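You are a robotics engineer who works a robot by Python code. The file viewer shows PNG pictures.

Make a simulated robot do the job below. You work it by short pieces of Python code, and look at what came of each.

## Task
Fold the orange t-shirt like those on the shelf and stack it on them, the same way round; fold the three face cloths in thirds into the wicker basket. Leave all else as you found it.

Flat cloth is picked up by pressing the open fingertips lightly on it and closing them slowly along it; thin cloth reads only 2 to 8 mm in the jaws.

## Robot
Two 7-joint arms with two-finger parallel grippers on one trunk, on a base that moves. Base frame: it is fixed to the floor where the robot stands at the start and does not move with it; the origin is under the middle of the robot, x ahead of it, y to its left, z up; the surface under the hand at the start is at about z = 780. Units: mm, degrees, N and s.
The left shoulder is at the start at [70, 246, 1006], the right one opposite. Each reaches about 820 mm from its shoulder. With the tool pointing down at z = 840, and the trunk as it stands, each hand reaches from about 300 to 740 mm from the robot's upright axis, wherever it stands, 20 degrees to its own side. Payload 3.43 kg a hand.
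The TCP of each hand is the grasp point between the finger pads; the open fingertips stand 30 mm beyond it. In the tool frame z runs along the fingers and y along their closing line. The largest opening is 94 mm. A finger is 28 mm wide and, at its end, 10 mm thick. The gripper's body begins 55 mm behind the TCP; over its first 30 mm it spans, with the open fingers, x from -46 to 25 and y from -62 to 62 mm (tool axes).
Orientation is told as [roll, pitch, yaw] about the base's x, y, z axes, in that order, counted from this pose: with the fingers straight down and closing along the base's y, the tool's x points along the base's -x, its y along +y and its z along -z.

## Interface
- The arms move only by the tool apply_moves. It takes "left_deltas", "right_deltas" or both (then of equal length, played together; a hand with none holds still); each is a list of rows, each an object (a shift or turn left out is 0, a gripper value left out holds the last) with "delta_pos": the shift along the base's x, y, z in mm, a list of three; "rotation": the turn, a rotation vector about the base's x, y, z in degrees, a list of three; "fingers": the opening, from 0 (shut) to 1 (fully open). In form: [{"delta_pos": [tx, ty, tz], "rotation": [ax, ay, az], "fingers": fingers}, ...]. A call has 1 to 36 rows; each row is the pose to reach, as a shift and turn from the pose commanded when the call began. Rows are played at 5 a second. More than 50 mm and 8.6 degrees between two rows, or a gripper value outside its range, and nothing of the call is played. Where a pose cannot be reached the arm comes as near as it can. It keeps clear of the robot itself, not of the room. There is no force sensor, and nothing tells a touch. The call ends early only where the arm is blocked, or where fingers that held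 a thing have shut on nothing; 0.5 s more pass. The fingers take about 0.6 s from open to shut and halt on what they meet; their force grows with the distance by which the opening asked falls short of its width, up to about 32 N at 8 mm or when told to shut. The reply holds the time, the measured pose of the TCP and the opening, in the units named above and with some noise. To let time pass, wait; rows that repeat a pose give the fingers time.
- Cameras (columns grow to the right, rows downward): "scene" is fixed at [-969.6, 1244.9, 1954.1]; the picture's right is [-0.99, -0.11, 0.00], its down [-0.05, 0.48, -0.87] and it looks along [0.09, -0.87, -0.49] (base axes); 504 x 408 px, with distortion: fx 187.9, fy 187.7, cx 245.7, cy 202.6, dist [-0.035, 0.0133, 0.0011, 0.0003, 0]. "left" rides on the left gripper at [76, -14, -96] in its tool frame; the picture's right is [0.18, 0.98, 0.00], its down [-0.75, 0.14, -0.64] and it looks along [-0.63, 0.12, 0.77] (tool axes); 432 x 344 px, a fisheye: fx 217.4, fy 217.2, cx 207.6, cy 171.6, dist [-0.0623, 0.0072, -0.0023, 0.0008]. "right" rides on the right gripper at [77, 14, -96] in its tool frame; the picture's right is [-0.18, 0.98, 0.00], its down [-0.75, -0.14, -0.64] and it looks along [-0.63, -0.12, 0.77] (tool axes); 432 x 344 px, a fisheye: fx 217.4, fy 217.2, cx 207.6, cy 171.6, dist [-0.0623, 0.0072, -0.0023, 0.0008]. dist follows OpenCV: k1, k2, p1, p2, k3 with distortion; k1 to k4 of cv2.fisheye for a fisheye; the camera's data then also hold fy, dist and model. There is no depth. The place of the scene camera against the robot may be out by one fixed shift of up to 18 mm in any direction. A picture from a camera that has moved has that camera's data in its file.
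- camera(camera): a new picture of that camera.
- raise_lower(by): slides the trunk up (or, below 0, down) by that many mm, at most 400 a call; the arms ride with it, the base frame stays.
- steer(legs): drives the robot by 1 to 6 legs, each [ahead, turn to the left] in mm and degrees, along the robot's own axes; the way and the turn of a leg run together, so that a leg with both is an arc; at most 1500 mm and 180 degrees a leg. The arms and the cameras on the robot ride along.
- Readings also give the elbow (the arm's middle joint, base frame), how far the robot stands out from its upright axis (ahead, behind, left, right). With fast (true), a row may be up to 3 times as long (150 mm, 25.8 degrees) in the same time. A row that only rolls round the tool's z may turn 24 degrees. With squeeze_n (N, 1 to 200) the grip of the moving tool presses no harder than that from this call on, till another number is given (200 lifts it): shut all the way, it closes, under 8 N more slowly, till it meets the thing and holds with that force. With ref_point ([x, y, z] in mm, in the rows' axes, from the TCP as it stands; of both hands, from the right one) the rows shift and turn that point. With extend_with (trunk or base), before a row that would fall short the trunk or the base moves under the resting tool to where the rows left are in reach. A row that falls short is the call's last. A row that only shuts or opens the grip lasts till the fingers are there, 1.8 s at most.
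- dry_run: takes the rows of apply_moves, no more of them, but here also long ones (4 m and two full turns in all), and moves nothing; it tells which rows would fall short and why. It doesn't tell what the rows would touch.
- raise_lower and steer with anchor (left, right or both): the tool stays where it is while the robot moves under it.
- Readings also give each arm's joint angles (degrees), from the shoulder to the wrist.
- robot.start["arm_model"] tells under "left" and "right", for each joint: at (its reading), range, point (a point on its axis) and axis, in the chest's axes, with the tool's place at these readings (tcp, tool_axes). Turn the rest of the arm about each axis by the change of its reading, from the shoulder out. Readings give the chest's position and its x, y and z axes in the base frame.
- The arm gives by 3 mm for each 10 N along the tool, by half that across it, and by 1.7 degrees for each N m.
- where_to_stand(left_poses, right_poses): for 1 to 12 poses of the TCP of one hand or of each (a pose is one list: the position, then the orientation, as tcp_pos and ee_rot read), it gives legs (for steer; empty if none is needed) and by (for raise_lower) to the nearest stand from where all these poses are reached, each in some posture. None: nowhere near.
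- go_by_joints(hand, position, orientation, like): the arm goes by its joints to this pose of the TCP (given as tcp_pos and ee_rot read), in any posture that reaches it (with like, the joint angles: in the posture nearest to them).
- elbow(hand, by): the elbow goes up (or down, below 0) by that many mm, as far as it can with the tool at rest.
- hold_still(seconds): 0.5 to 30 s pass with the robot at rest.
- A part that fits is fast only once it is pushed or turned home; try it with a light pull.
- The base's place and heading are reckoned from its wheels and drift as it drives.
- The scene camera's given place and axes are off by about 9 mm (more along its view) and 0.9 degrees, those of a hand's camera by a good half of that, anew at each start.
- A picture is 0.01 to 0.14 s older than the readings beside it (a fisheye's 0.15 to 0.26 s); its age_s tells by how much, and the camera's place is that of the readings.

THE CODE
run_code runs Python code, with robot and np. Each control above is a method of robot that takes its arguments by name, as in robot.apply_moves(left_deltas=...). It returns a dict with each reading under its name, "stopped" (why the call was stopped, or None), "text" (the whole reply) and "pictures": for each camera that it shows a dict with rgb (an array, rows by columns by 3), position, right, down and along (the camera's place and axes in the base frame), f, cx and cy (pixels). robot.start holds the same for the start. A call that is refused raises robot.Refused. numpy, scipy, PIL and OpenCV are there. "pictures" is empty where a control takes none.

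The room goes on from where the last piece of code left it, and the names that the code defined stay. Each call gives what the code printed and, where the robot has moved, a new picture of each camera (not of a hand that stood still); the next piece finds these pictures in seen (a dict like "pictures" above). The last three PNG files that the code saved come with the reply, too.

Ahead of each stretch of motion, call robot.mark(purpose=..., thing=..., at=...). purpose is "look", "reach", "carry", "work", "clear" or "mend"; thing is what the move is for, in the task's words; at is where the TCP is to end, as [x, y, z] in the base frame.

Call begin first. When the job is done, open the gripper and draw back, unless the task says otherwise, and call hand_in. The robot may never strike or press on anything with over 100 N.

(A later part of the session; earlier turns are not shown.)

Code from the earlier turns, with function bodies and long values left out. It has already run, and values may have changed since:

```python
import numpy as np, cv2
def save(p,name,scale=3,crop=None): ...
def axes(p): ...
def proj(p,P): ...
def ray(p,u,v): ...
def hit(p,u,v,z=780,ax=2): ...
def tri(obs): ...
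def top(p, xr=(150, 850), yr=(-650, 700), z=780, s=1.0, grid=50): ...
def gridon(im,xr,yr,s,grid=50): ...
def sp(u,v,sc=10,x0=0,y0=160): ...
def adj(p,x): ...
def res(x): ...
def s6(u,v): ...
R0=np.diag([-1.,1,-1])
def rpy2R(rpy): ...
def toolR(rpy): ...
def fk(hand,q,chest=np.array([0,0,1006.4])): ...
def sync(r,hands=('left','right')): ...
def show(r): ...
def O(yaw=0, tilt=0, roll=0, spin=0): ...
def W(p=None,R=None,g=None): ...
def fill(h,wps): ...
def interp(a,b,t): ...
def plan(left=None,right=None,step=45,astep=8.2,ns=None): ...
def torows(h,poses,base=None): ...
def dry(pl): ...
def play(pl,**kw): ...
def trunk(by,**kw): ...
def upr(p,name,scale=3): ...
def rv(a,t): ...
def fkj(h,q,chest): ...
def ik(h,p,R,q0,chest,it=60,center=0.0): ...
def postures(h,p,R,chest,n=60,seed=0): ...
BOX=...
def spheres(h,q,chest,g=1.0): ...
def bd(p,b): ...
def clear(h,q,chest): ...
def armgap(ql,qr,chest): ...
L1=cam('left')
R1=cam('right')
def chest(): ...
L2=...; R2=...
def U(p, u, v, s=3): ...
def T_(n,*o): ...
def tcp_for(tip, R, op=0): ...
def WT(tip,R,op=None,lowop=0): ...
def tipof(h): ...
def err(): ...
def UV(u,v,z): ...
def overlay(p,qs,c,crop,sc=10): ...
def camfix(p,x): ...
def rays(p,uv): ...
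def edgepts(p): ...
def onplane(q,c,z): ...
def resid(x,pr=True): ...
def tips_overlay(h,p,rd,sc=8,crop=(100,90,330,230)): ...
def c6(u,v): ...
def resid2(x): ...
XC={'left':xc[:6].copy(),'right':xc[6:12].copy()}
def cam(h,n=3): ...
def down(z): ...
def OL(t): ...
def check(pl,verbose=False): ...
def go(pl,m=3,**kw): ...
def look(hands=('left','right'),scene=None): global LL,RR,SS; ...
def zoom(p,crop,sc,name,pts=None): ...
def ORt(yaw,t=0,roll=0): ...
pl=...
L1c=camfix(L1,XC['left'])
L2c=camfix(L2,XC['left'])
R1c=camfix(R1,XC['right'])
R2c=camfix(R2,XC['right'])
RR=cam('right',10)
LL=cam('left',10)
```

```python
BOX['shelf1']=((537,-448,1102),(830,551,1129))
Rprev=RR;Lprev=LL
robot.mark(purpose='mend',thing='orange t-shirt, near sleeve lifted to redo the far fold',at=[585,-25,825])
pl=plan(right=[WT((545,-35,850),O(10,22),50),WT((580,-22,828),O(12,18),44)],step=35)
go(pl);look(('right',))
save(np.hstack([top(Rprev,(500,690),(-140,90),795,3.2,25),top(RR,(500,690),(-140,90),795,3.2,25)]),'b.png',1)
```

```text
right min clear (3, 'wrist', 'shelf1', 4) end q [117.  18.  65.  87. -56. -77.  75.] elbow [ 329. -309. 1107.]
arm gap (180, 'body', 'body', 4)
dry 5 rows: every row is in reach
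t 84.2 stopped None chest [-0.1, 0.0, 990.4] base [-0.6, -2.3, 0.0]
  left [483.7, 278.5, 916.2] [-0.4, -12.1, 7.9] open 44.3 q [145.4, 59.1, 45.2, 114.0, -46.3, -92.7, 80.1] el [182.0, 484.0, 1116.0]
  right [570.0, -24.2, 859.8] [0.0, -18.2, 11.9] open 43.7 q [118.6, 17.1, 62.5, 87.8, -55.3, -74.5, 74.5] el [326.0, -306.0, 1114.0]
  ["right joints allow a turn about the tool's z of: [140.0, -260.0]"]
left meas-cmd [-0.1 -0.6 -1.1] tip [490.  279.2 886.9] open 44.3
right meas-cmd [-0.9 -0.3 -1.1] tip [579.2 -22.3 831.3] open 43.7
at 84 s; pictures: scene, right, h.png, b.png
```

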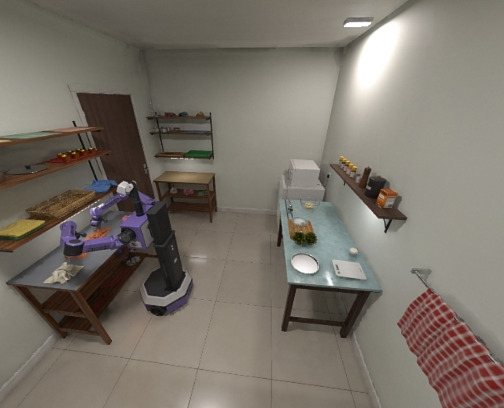

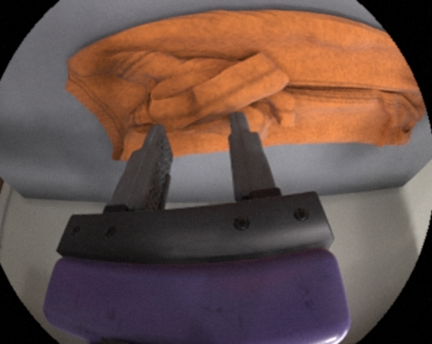

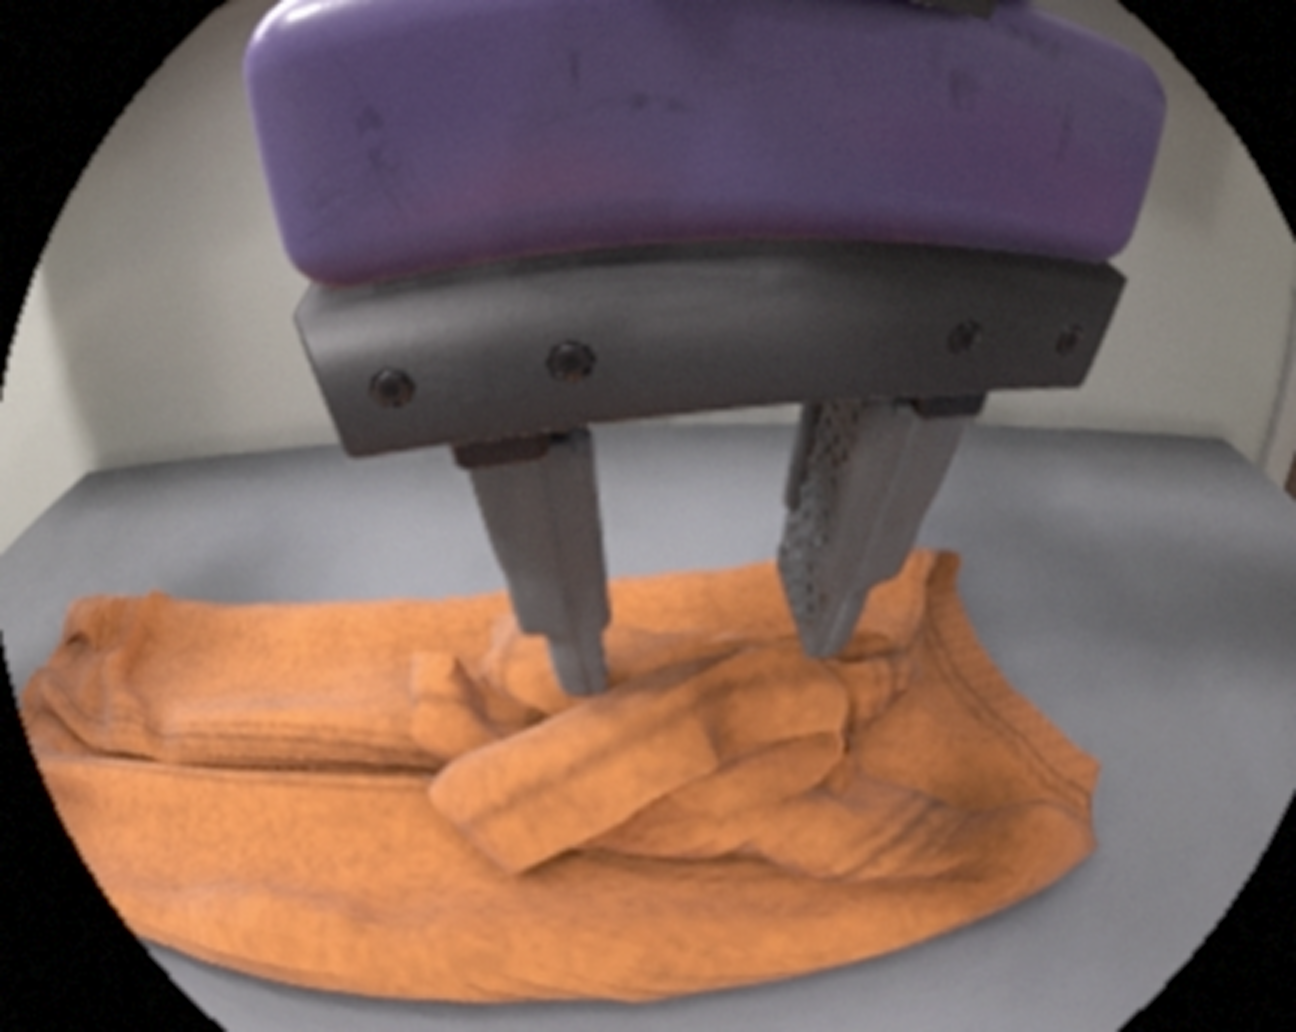

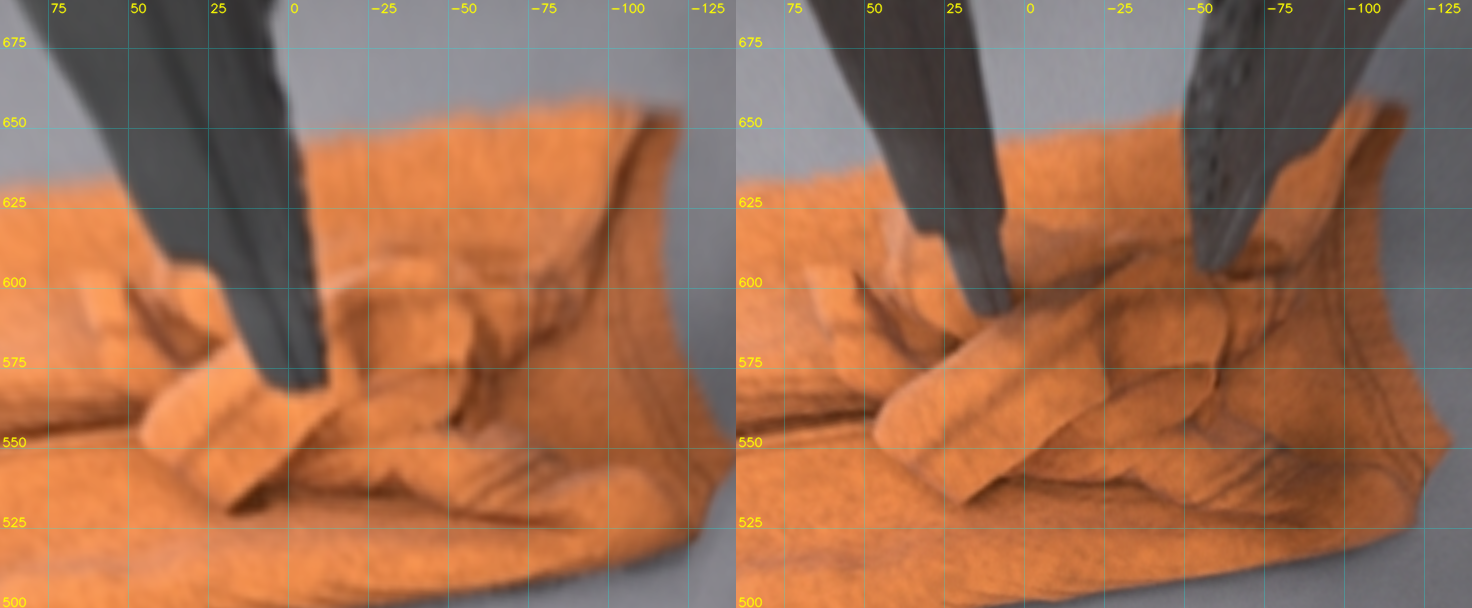

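```python
Rn=O(42,12)
pl=plan(right=[WT((568,-8,812),O(34,14),32),WT((566,-5,794),Rn,30),WT((566,-5,787),Rn,30)],ns=[0,2,2])
go(pl)
pl=plan(right=[W(g=6/94),W(g=0)],ns=[6,1]);play(pl);err()
pl=plan(right=[WT((556,-8,812),O(38,13)),WT((530,-14,838),O(30,14))],step=15);go(pl);look(scene=(30,205,130,290))
```

```text
right min clear (6, 'wrist', 'shelf1', 0) end q [108.  17.  69.  83. -52. -78.  41.] elbow [ 343. -306. 1069.]
arm gap (170, 'body', 'body', 2)
dry 7 rows: every row is in reach
t 85.9 stopped None chest [-0.5, 0.0, 989.8] base [-0.6, -2.3, 0.0]
  left [483.4, 278.5, 916.3] [-0.4, -12.1, 7.9] open 44.3 q [145.4, 59.0, 45.3, 114.0, -46.2, -92.8, 80.1] el [182.0, 484.0, 1116.0]
  right [561.5, -9.7, 821.3] [0.2, -12.1, 42.1] open 28.9 q [107.6, 17.8, 69.7, 82.8, -52.7, -78.7, 41.4] el [344.0, -308.0, 1066.0]
  ["right joints allow a turn about the tool's z of: [180.0, -230.0]"]
left meas-cmd [-0.4 -0.6 -1. ] tip [489.7 279.2 887. ] open 44.3
right meas-cmd [ 0.1 -0.5  2. ] tip [566.1  -5.4 792. ] open 28.9
t 93.8 stopped None chest [-0.5, 0.0, 989.7] base [-0.6, -2.3, 0.0]
  left [483.4, 278.4, 916.4] [-0.4, -12.1, 7.9] open 44.3 q [145.4, 59.0, 45.3, 113.9, -46.1, -92.8, 80.1] el [182.0, 484.0, 1115.0]
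  right [561.8, -10.2, 821.1] [0.0, -12.1, 42.0] open 7.3 q [107.8, 17.7, 69.5, 82.8, -52.8, -78.6, 41.5] el [344.0, -308.0, 1067.0]
  ["right joints allow a turn about the tool's z of: [180.0, -230.0]"]
left meas-cmd [-0.4 -0.7 -0.9] tip [489.7 279.1 887.1] open 44.3
right meas-cmd [ 0.4 -1.   1.8] tip [566.5  -6.  791.8] open 7.3
right min clear (8, 'wrist', 'shelf1', 3) end q [118.  22.  68.  95. -51. -79.  60.] elbow [ 320. -328. 1112.]
arm gap (166, 'body', 'body', 4)
dry 5 rows: every row is in reach
t 95.4 stopped None chest [0.1, 0.1, 990.3] base [-0.6, -2.3, 0.0]
  left [483.9, 278.6, 916.0] [-0.4, -12.1, 7.9] open 44.3 q [145.4, 59.1, 45.2, 114.0, -46.2, -92.7, 80.1] el [182.0, 484.0, 1116.0]
  right [523.7, -17.8, 869.1] [-0.1, -14.1, 30.2] open 3.8 q [118.0, 22.0, 67.8, 95.2, -51.3, -78.6, 60.1] el [321.0, -329.0, 1111.0]
  ["right joints allow a turn about the tool's z of: [170.0, -250.0]"]
left meas-cmd [ 0.1 -0.5 -1.3] tip [490.2 279.3 886.7] open 44.3
right meas-cmd [-0.  -0.2 -1.4] tip [530.  -14.2 840. ] open 3.8
at 96 s; pictures: scene, right, h.png, s.png
```

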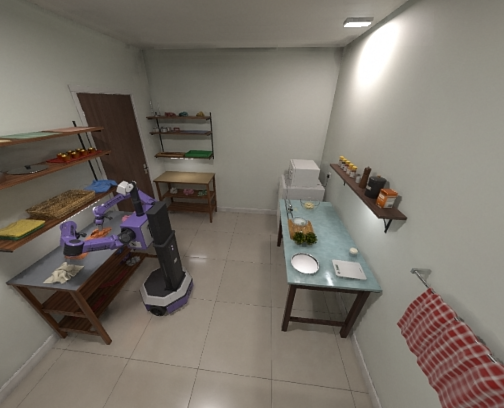

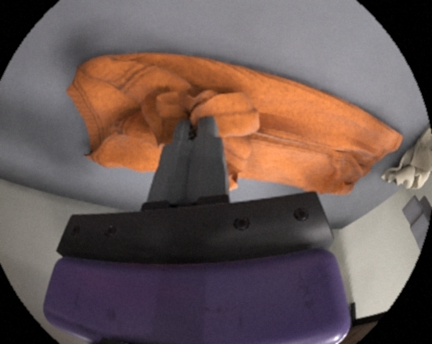

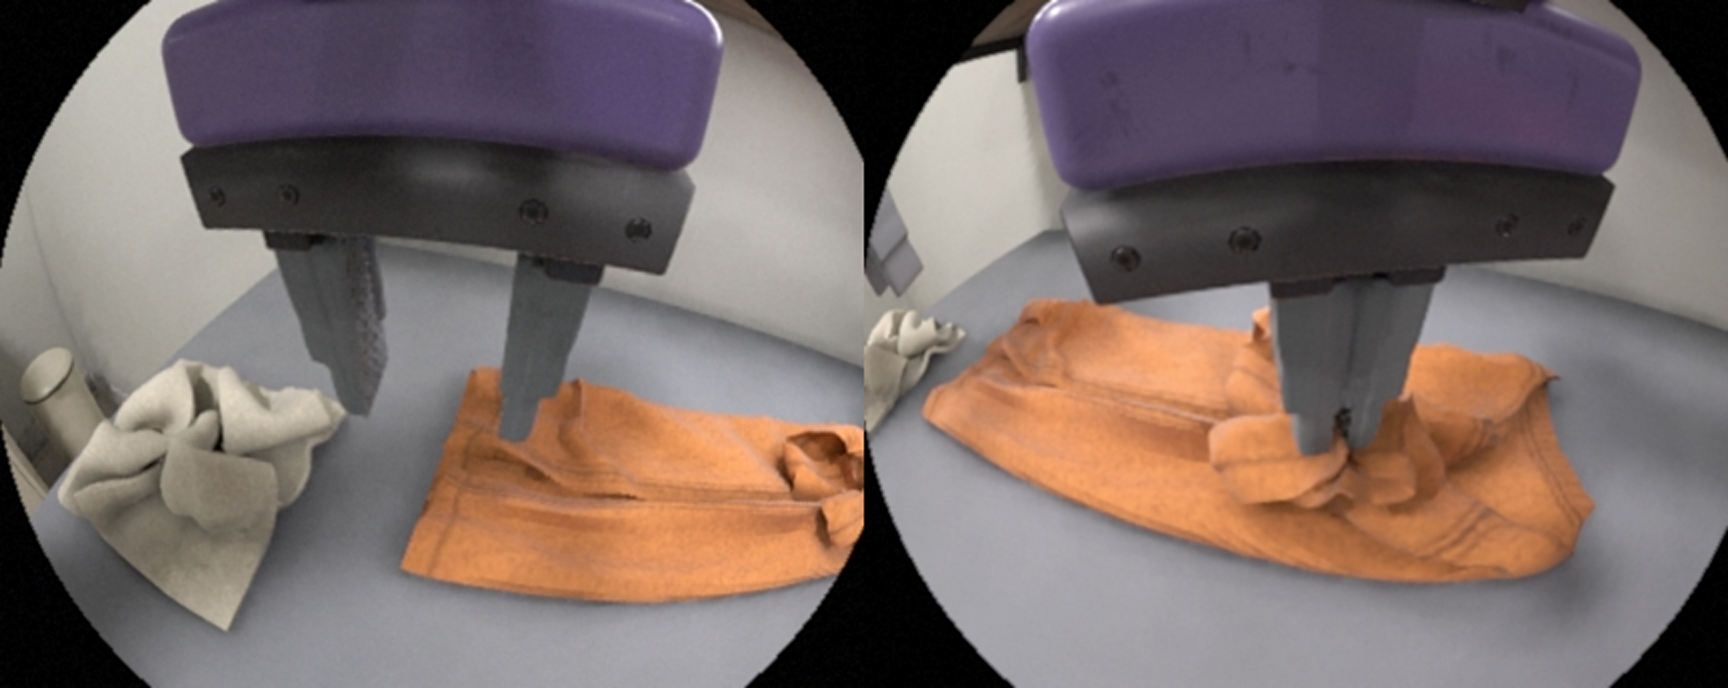

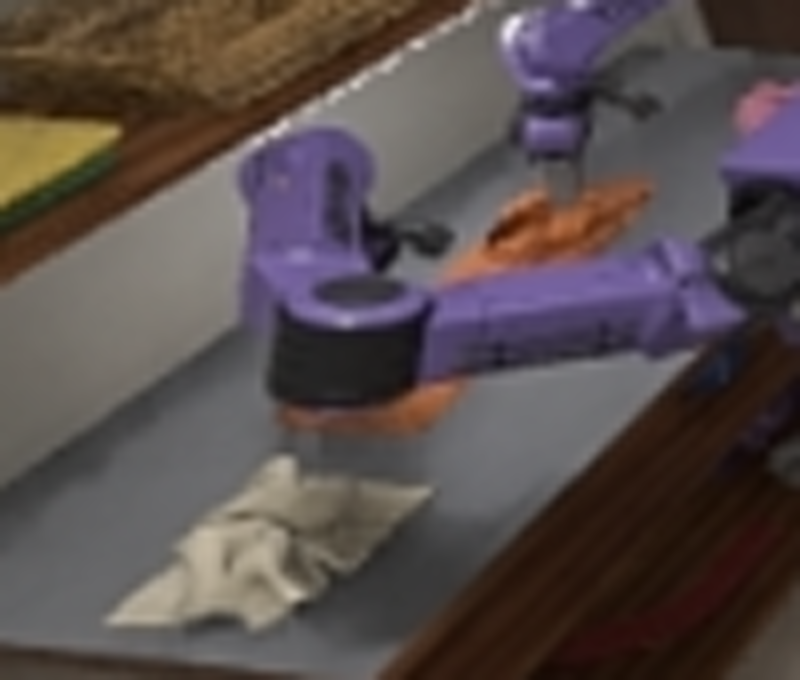

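```python
RR=cam('right',8);LL=cam('left',8);SS=cam('scene',8)
zoom(RR,(150,140,380,300),6,'a.png');zoom(LL,(340,195,432,285),9,'b.png');save(SS,'s.png',18,(75,215,125,255))
```

```text
at 96 s; pictures: a.png, b.png, s.png
```

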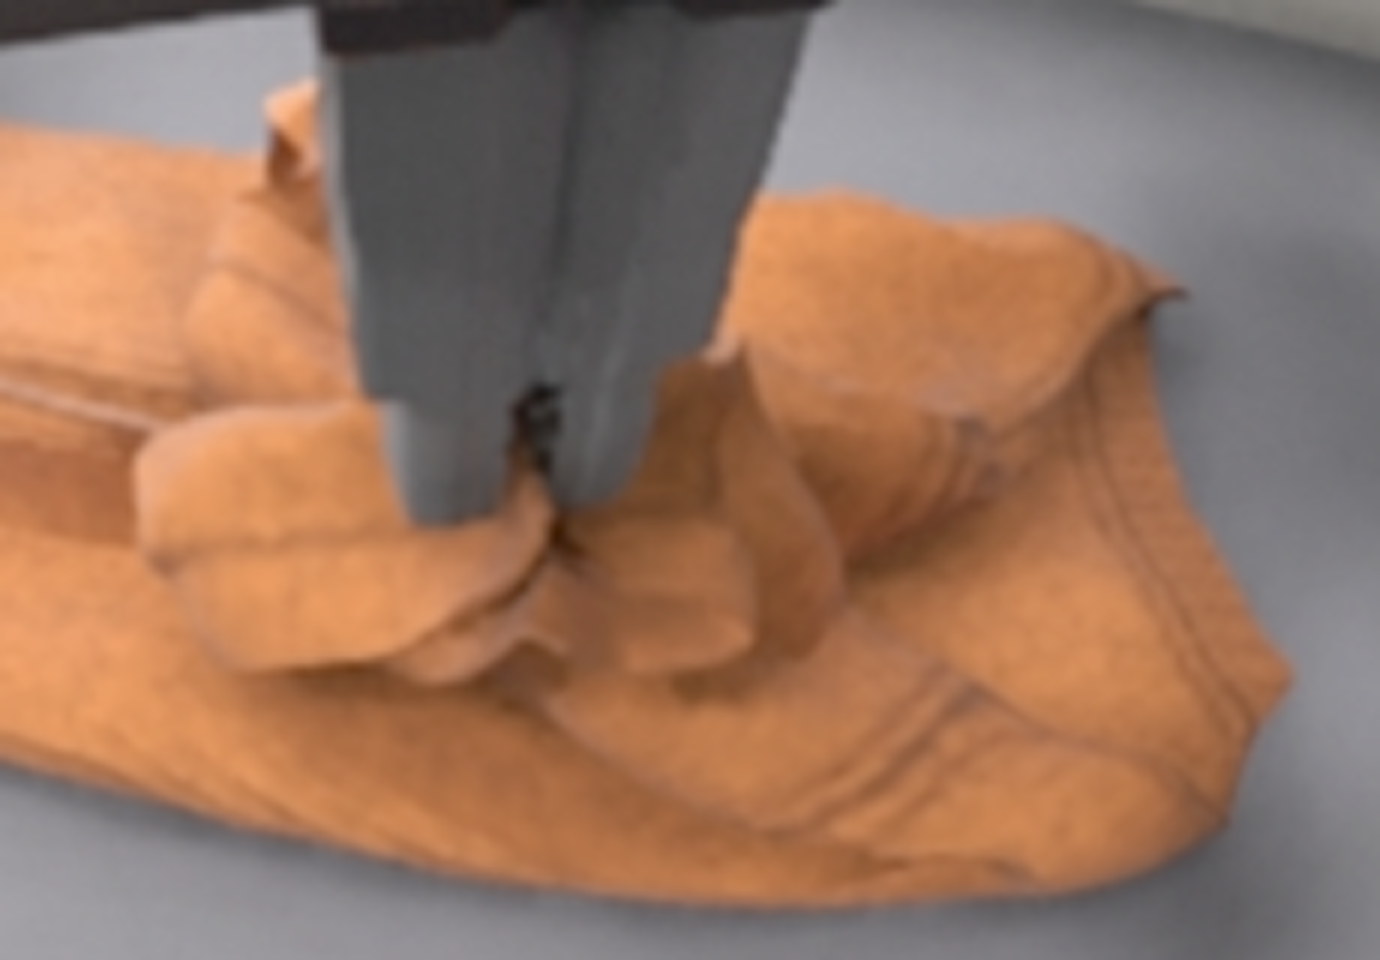

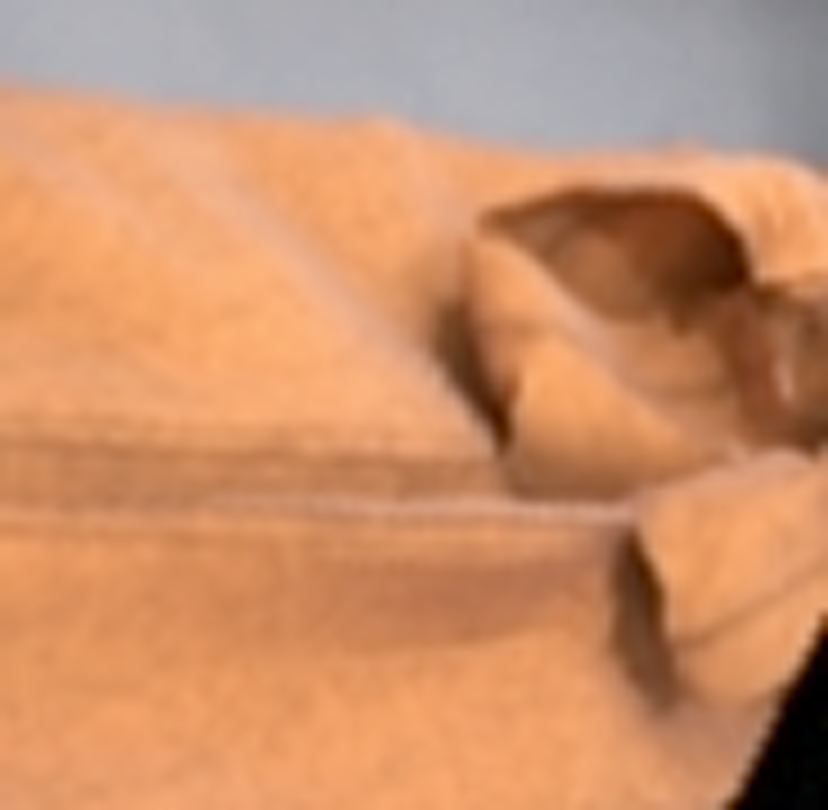

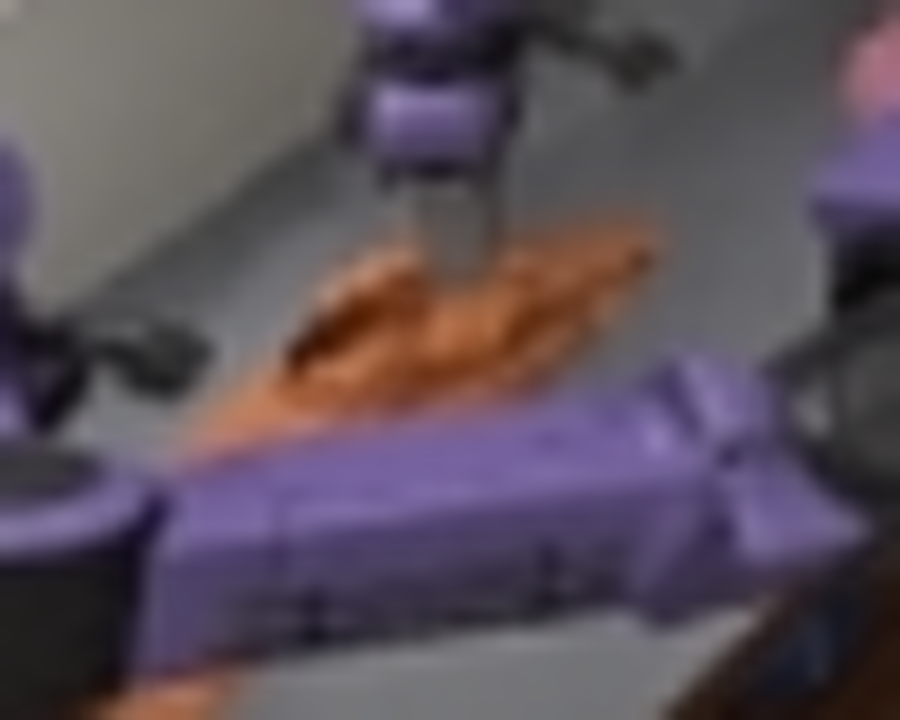

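```python
pl=plan(right=[WT((512,-17,862),O(24,14)),WT((492,-20,882),O(18,12))],step=15);go(pl);look(scene=(60,205,130,270))
```

```text
right min clear (10, 'wrist', 'shelf1', 0) end q [127.  22.  68. 100. -42. -85.  77.] elbow [ 299. -331. 1148.]
arm gap (162, 'body', 'body', 3)
dry 5 rows: every row is in reach
t 97.1 stopped None chest [0.1, 0.2, 990.4] base [-0.6, -2.3, 0.0]
  left [483.9, 278.6, 916.0] [-0.4, -12.1, 7.9] open 44.3 q [145.4, 59.0, 45.2, 114.0, -46.2, -92.7, 80.1] el [182.0, 484.0, 1116.0]
  right [486.4, -22.2, 913.4] [0.0, -11.9, 18.2] open 3.8 q [127.4, 22.2, 66.7, 100.1, -42.1, -84.1, 75.9] el [298.0, -330.0, 1150.0]
  ["right joints allow a turn about the tool's z of: [150.0, -290.0]"]
left meas-cmd [ 0.1 -0.5 -1.3] tip [490.2 279.3 886.7] open 44.3
right meas-cmd [ 0.3 -0.3 -0.9] tip [492.3 -20.3 884. ] open 3.8
at 98 s; pictures: scene, right, h.png, s.png
```

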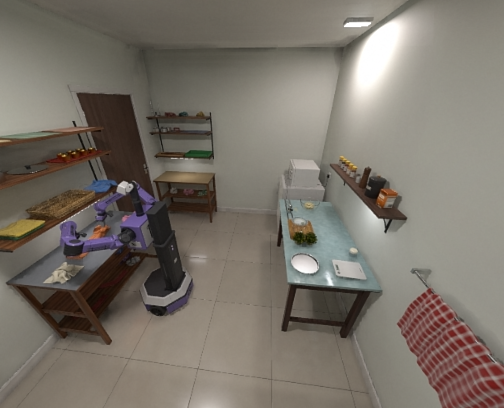

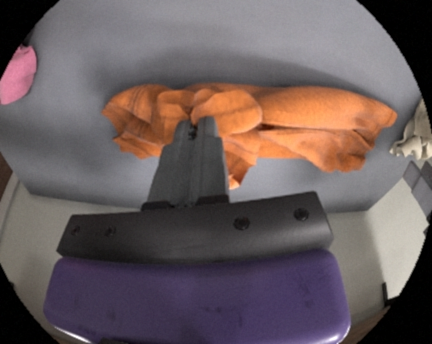

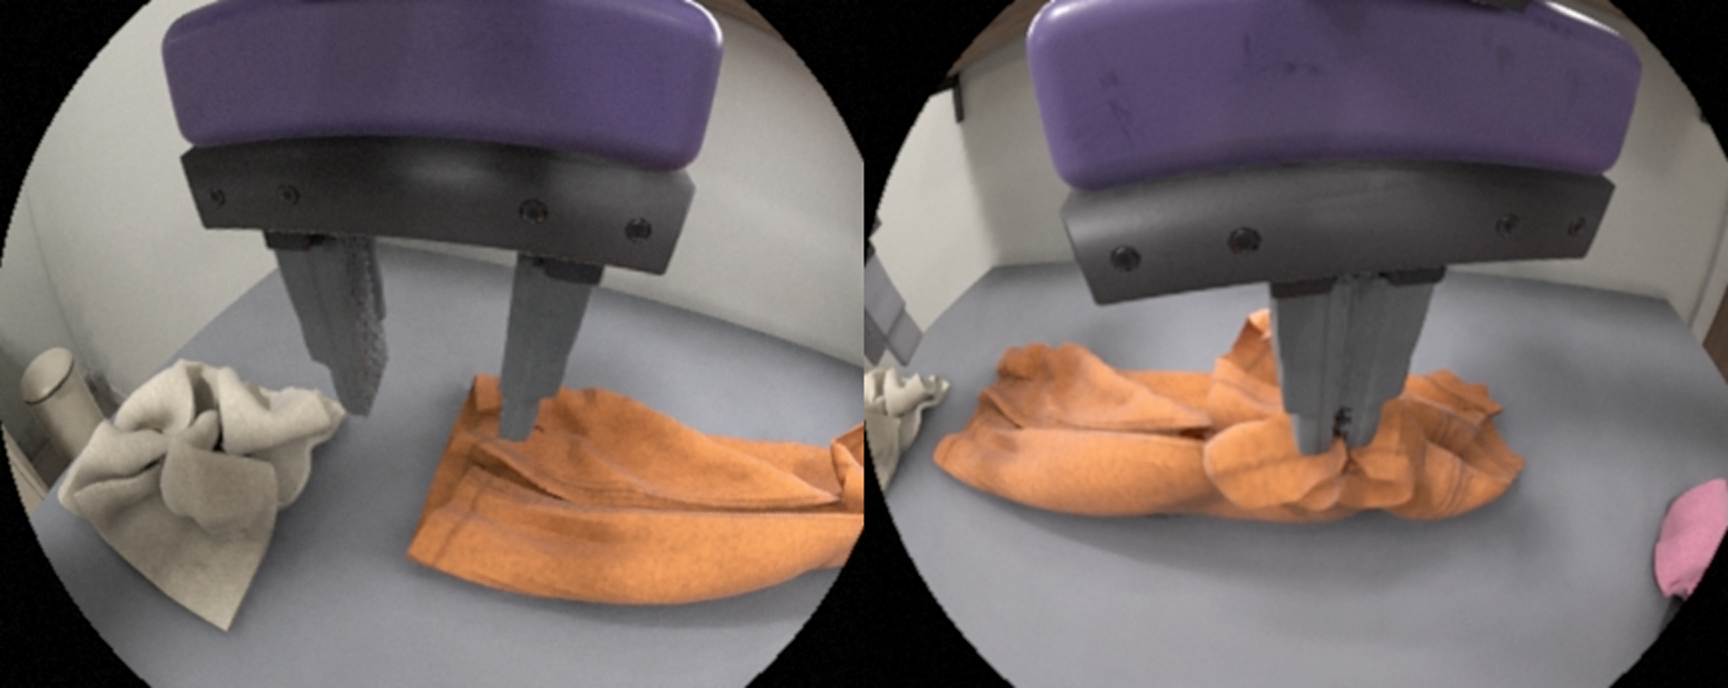

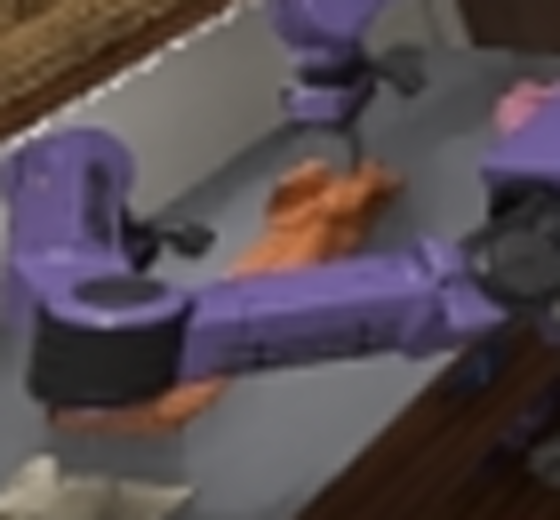

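```python
Lprev=LL
robot.mark(purpose='mend',thing='orange t-shirt, far sleeve taken by the left hand',at=[540,110,880])
pl=plan(left=[W((505,245,900),O(-30,25),0.55),W((535,190,885),O(-85,50),0.6)],step=35)
go(pl);look(scene=(60,205,130,270))
RR=cam('right',6);LL=cam('left',6)
zoom(RR,(150,130,380,290),5,'a.png');zoom(LL,(110,130,340,290),5,'b.png')
```

```text
left min clear (27, 'wrist', 'shelf1', 10) end q [103.  63.  77.  96. -21. -71. -46.] elbow [ 225.  491. 1018.]
arm gap (135, 'body', 'body', 4)
dry 13 rows: every row is in reach
t 100.9 stopped None chest [0.2, 0.1, 990.6] base [-0.6, -2.3, 0.0]
  left [535.0, 189.8, 884.3] [-0.2, -50.4, -84.9] open 57.5 q [108.1, 62.1, 69.7, 96.3, -17.2, -69.0, -49.1] el [225.0, 489.0, 1031.0]
  right [486.6, -22.3, 913.3] [-0.1, -11.9, 18.2] open 3.8 q [127.4, 22.1, 66.7, 100.0, -42.1, -84.1, 75.9] el [298.0, -330.0, 1150.0]
  ["left joints allow a turn about the tool's z of: [140.0, -270.0]"]
left meas-cmd [ 0.  -0.2 -0.7] tip [537.  166.8 865.2] open 57.5
right meas-cmd [ 0.5 -0.4 -1. ] tip [492.5 -20.4 883.9] open 3.8
at 101 s; pictures: scene, left, s.png, a.png, b.png
```

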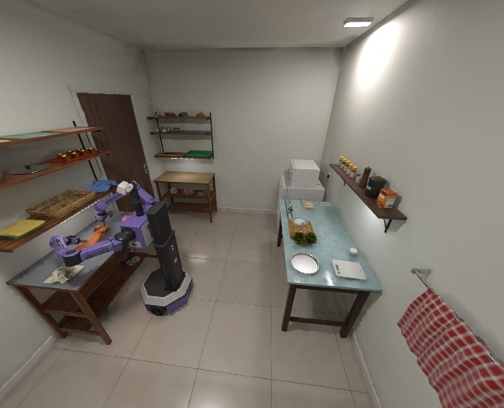

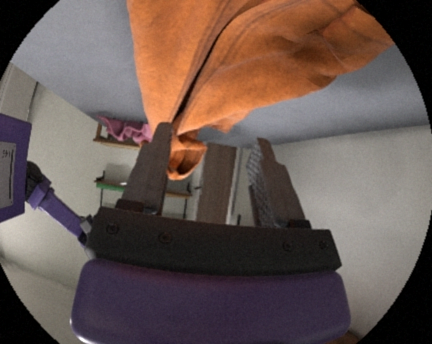

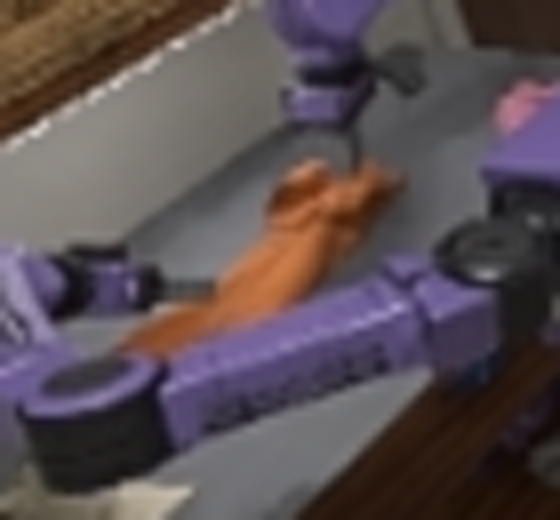

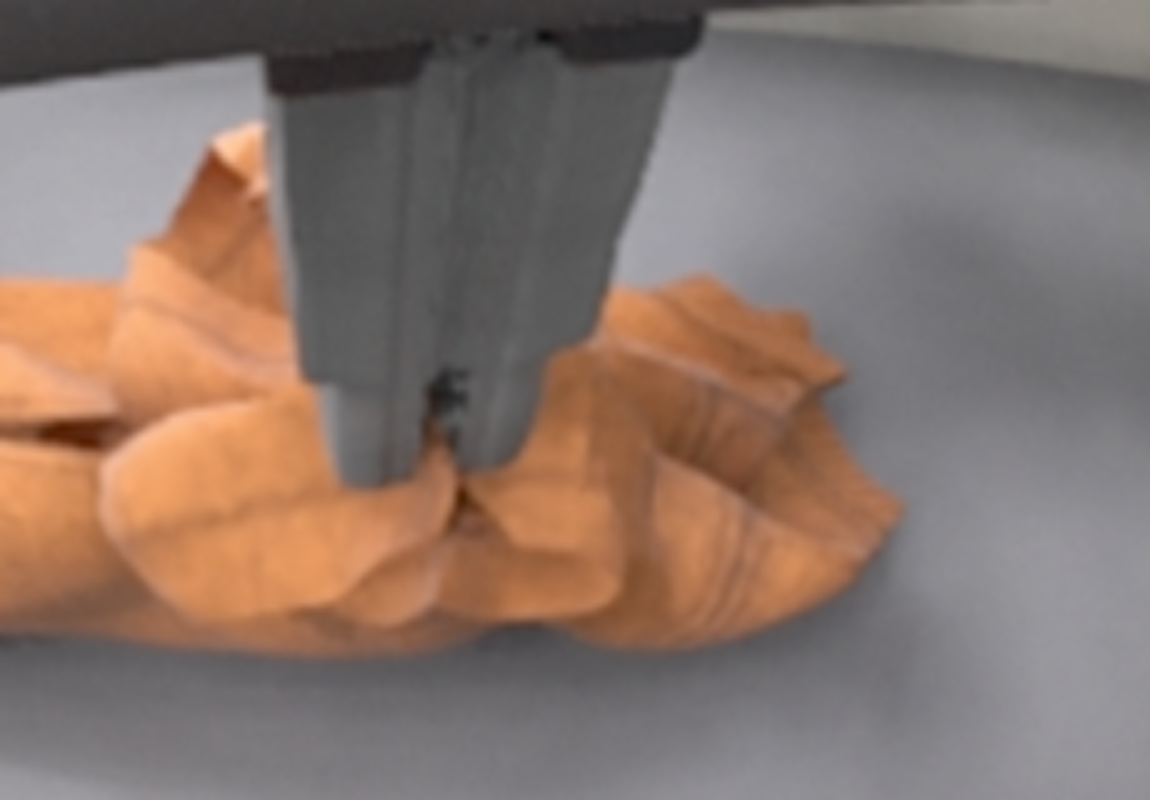

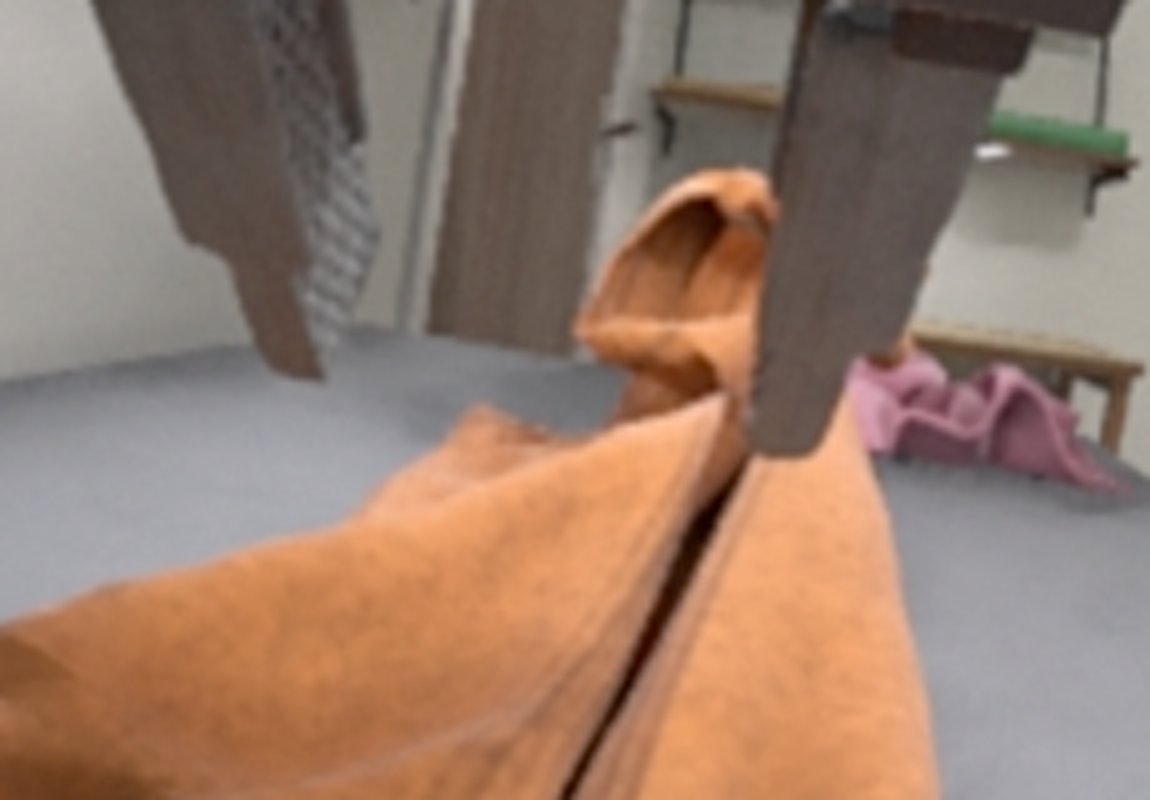

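```python
def Z(p,u,v,crop,sc): return (p,431-((u+.5)/sc-.5+crop[0]),343-((v+.5)/sc-.5+crop[1]))
cr=(150,130);cl=(110,130)
for n,a_r,a_l in [('corner',(135,247),(578,330)),('rim1',(213,148),(655,215)),('rim2',(258,122),(735,172)),('rim3',(255,190),(740,212)),('armpit',(118,415),(725,395))]:
    T_(n,Z(RR,*a_r,cr,5),Z(LL,*a_l,cl,5))
```

```text
corner [556.  44. 853.] [1.6, 1.6]
rim1 [545.  21. 886.] [0.4, 0.4]
rim2 [526.   7. 903.] [1.1, 1.1]
rim3 [523.   8. 892.] [1.3, 1.3]
armpit [517.  38. 843.] [0.0, 0.0]
at 101 s; pictures: none, as the robot has not moved
```

```python
def WP(tip,R,op=None):
    T=R.as_matrix()@R0
    return W(np.array(tip,float)-30*T[:,2],R,None if op is None else op/94.)
Rg=O(-92,60)
pl=plan(left=[WP((546,70,900),Rg,32),WP((546,8,874),Rg,32)],step=30)
go(pl);LL=cam('left');RR=cam('right')
zoom(RR,(150,130,380,290),4,'a.png');zoom(LL,(110,130,340,290),4,'b.png')
```

```text
left min clear (30, 'wrist', 'shelf1', 2) end q [101.  42.  74.  90. -10. -56. -58.] elbow [ 302.  418. 1028.]
arm gap (25, 'body', 'body', 6)
dry 7 rows: every row is in reach
t 102.9 stopped None chest [0.2, 0.1, 990.7] base [-0.6, -2.3, 0.0]
  left [547.0, 33.9, 888.4] [-0.6, -60.0, -91.8] open 31.6 q [99.7, 41.8, 75.9, 89.4, -11.2, -57.0, -56.7] el [303.0, 418.0, 1023.0]
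  right [486.6, -22.3, 913.4] [-0.1, -11.9, 18.2] open 3.8 q [127.4, 22.1, 66.7, 100.0, -42.1, -84.1, 75.9] el [298.0, -330.0, 1151.0]
  ["left joints allow a turn about the tool's z of: [150.0, -270.0]"]
left meas-cmd [ 0.1 -0.1 -0.6] tip [545.9   7.9 873.4] open 31.6
right meas-cmd [ 0.5 -0.4 -0.9] tip [492.5 -20.4 884. ] open 3.8
at 103 s; pictures: scene, left, a.png, b.png
```

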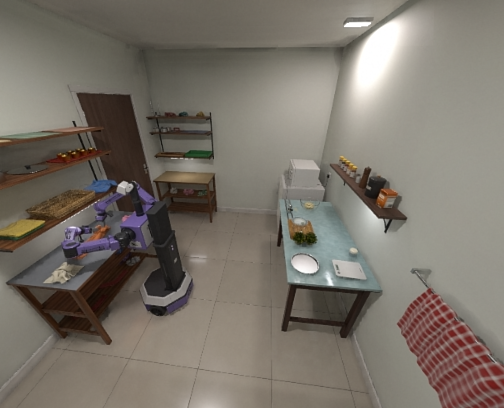

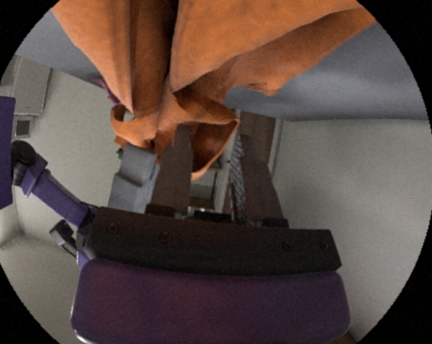

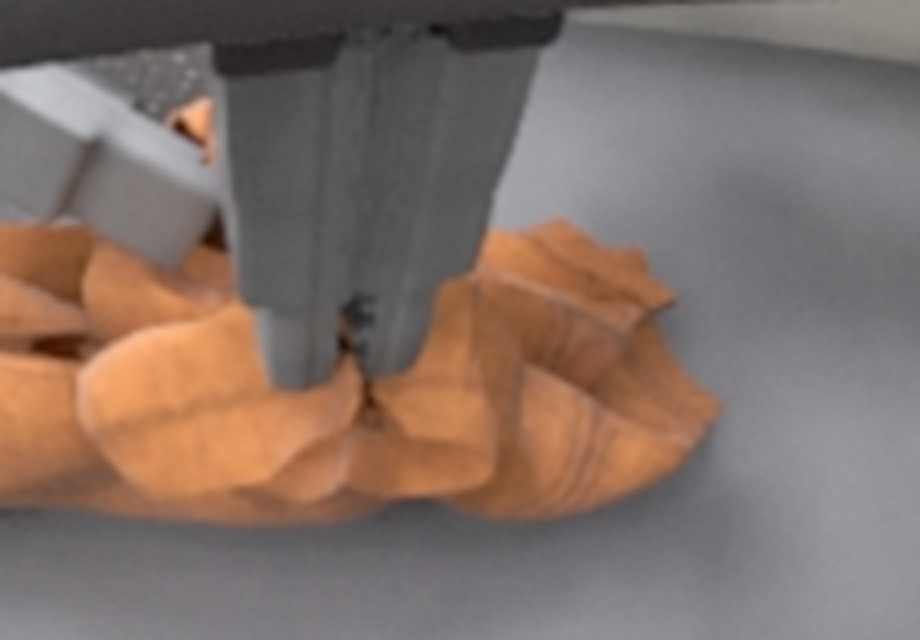

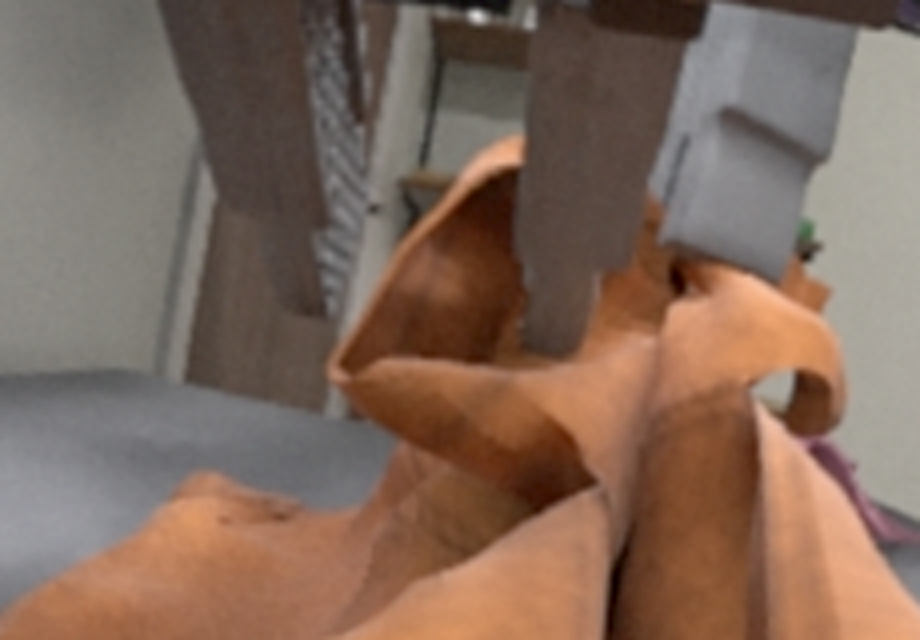

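```python
pl=plan(left=[W(g=12/94),W(g=0)],ns=[2,1]);play(pl);err()
r=robot.apply_moves(right_deltas=[{'fingers':0.0}],squeeze_n=2);show(r)
pl=plan(left=[WP((580,12,882),O(-88,60)),WP((610,15,888),O(-82,60))],step=14);go(pl);look(scene=(60,205,130,270))
```

```text
t 109.0 stopped None chest [0.2, 0.1, 990.7] base [-0.6, -2.3, 0.0]
  left [547.3, 34.1, 887.8] [-0.6, -60.0, -91.8] open 2.4 q [99.6, 41.7, 75.9, 89.3, -11.1, -57.0, -56.8] el [303.0, 418.0, 1023.0]
  right [486.6, -22.4, 913.3] [-0.1, -11.9, 18.2] open 3.8 q [127.4, 22.1, 66.7, 100.0, -42.1, -84.1, 75.9] el [298.0, -330.0, 1151.0]
  ["left joints allow a turn about the tool's z of: [150.0, -270.0]"]
left meas-cmd [ 0.4  0.1 -1.2] tip [546.2   8.1 872.8] open 2.4
right meas-cmd [ 0.5 -0.5 -1. ] tip [492.5 -20.5 883.9] open 3.8
t 109.8 stopped None chest [0.2, 0.1, 990.7] base [-0.6, -2.3, 0.0]
  left [547.4, 34.1, 887.7] [-0.6, -60.0, -91.8] open 2.4 q [99.6, 41.7, 75.9, 89.3, -11.1, -57.0, -56.8] el [303.0, 418.0, 1023.0]
  right [486.8, -22.3, 913.1] [0.0, -11.9, 18.2] open 5.4 q [127.4, 22.1, 66.7, 100.0, -42.1, -84.0, 75.9] el [298.0, -330.0, 1151.0]
  ["right joints allow a turn about the tool's z of: [150.0, -290.0]"]
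left min clear (42, 'wrist', 'shelf1', 5) end q [102.  37.  73.  81. -11. -52. -54.] elbow [ 313.  400. 1035.]
arm gap (25, 'body', 'body', 0)
dry 6 rows: every row is in reach
t 111.6 stopped None chest [0.2, 0.0, 991.3] base [-0.6, -2.3, 0.0]
  left [606.9, 40.7, 902.3] [-0.4, -60.0, -82.1] open 2.2 q [100.1, 37.6, 76.3, 79.9, -13.5, -53.6, -52.5] el [314.0, 400.0, 1028.0]
  right [486.8, -22.3, 913.0] [0.0, -11.9, 18.2] open 4.9 q [127.3, 22.1, 66.6, 100.0, -42.2, -83.9, 75.9] el [299.0, -330.0, 1151.0]
  ["left joints allow a turn about the tool's z of: [140.0, -260.0]"]
left meas-cmd [ 0.5 -0.  -0.7] tip [610.3  14.9 887.3] open 2.2
right meas-cmd [ 0.7 -0.4 -1.3] tip [492.7 -20.4 883.6] open 4.9
at 112 s; pictures: scene, left, h.png, s.png
```

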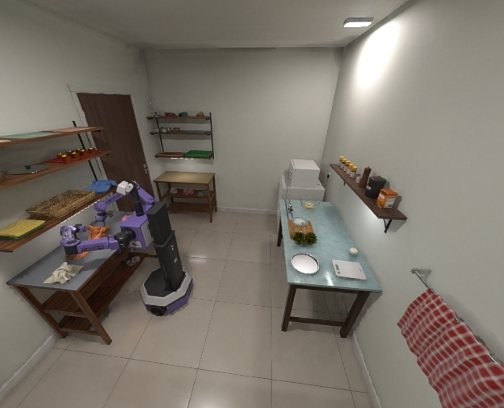

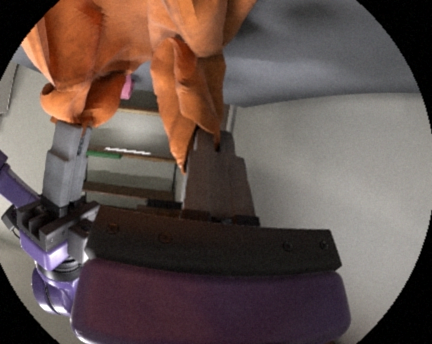

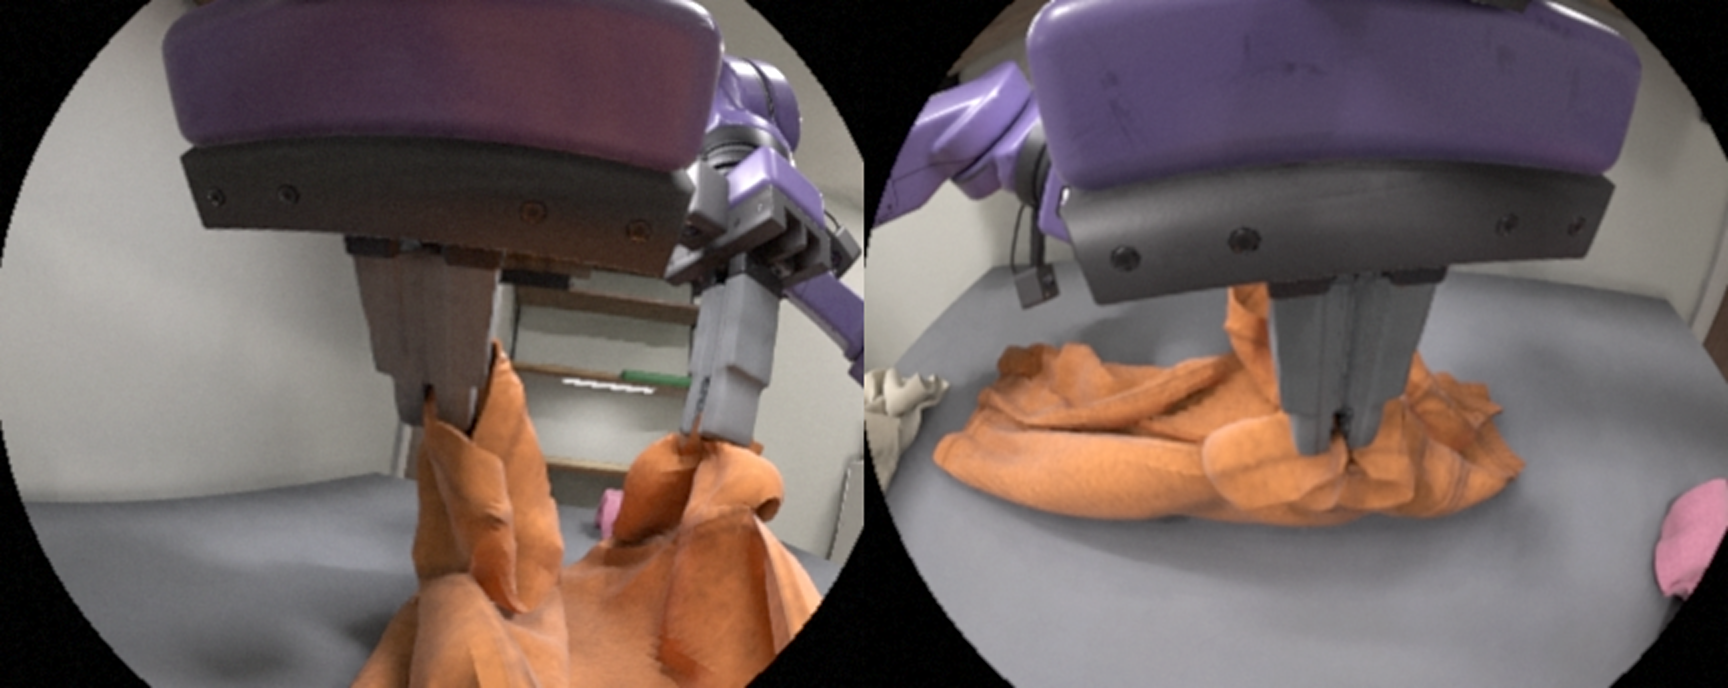

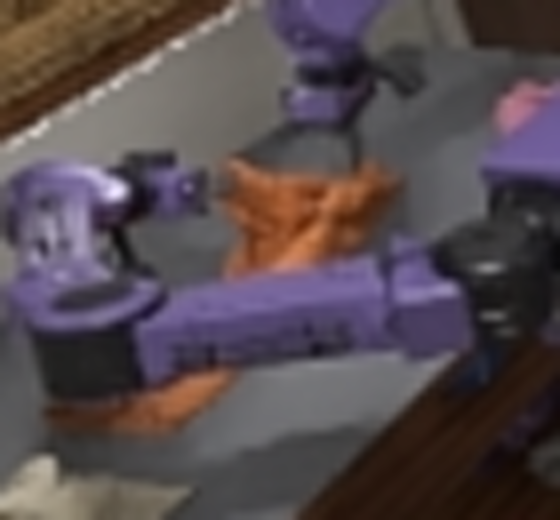

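```python
robot.mark(purpose='mend',thing='orange t-shirt, spread by its sleeves',at=[730,30,870])
pl=plan(left=[WP((670,15,892),O(-74,60)),WP((725,15,862),O(-66,58))],right=[WT((425,-26,878),O(10,4)),WT((362,-30,838),O(5,-6))],step=22)
go(pl,squeeze_n=200);look(scene=(30,205,130,290))
save(np.vstack([top(RR,(300,780),(-200,350),790,2,25)]),'b.png',1)
```

```text
left min clear (38, 'wrist', 'shelf1', 2) end q [ 98.  22.  72.  54. -14. -47. -50.] elbow [ 348.  328. 1019.]
right min clear (40, 'wrist', 'shelf1', 0) end q [129.  23.  65. 115. -28. -86.  96.] elbow [ 293. -336. 1155.]
arm gap (72, 'body', 'body', 0)
dry 7 rows: every row is in reach
t 113.9 stopped None chest [0.1, 0.1, 990.9] base [-0.6, -2.3, 0.0]
  left [714.6, 37.9, 876.6] [-0.5, -58.3, -66.1] open 2.2 q [96.5, 21.9, 73.5, 53.8, -14.5, -48.4, -49.6] el [348.0, 328.0, 1014.0]
  right [365.0, -30.2, 869.1] [0.2, 5.9, 5.1] open 3.5 q [130.8, 22.7, 63.5, 114.8, -27.4, -84.2, 94.2] el [289.0, -334.0, 1162.0]
  ["left joints allow a turn about the tool's z of: [140.0, -250.0]", "right joints allow a turn about the tool's z of: [130.0, -330.0]"]
left meas-cmd [-0.1 -0.3 -1.3] tip [724.7  14.5 860.8] open 2.2
right meas-cmd [-0.1 -0.5 -0.2] tip [361.9 -30.4 839.3] open 3.5
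at 114 s; pictures: scene, right, left, h.png, s.png, b.png
```

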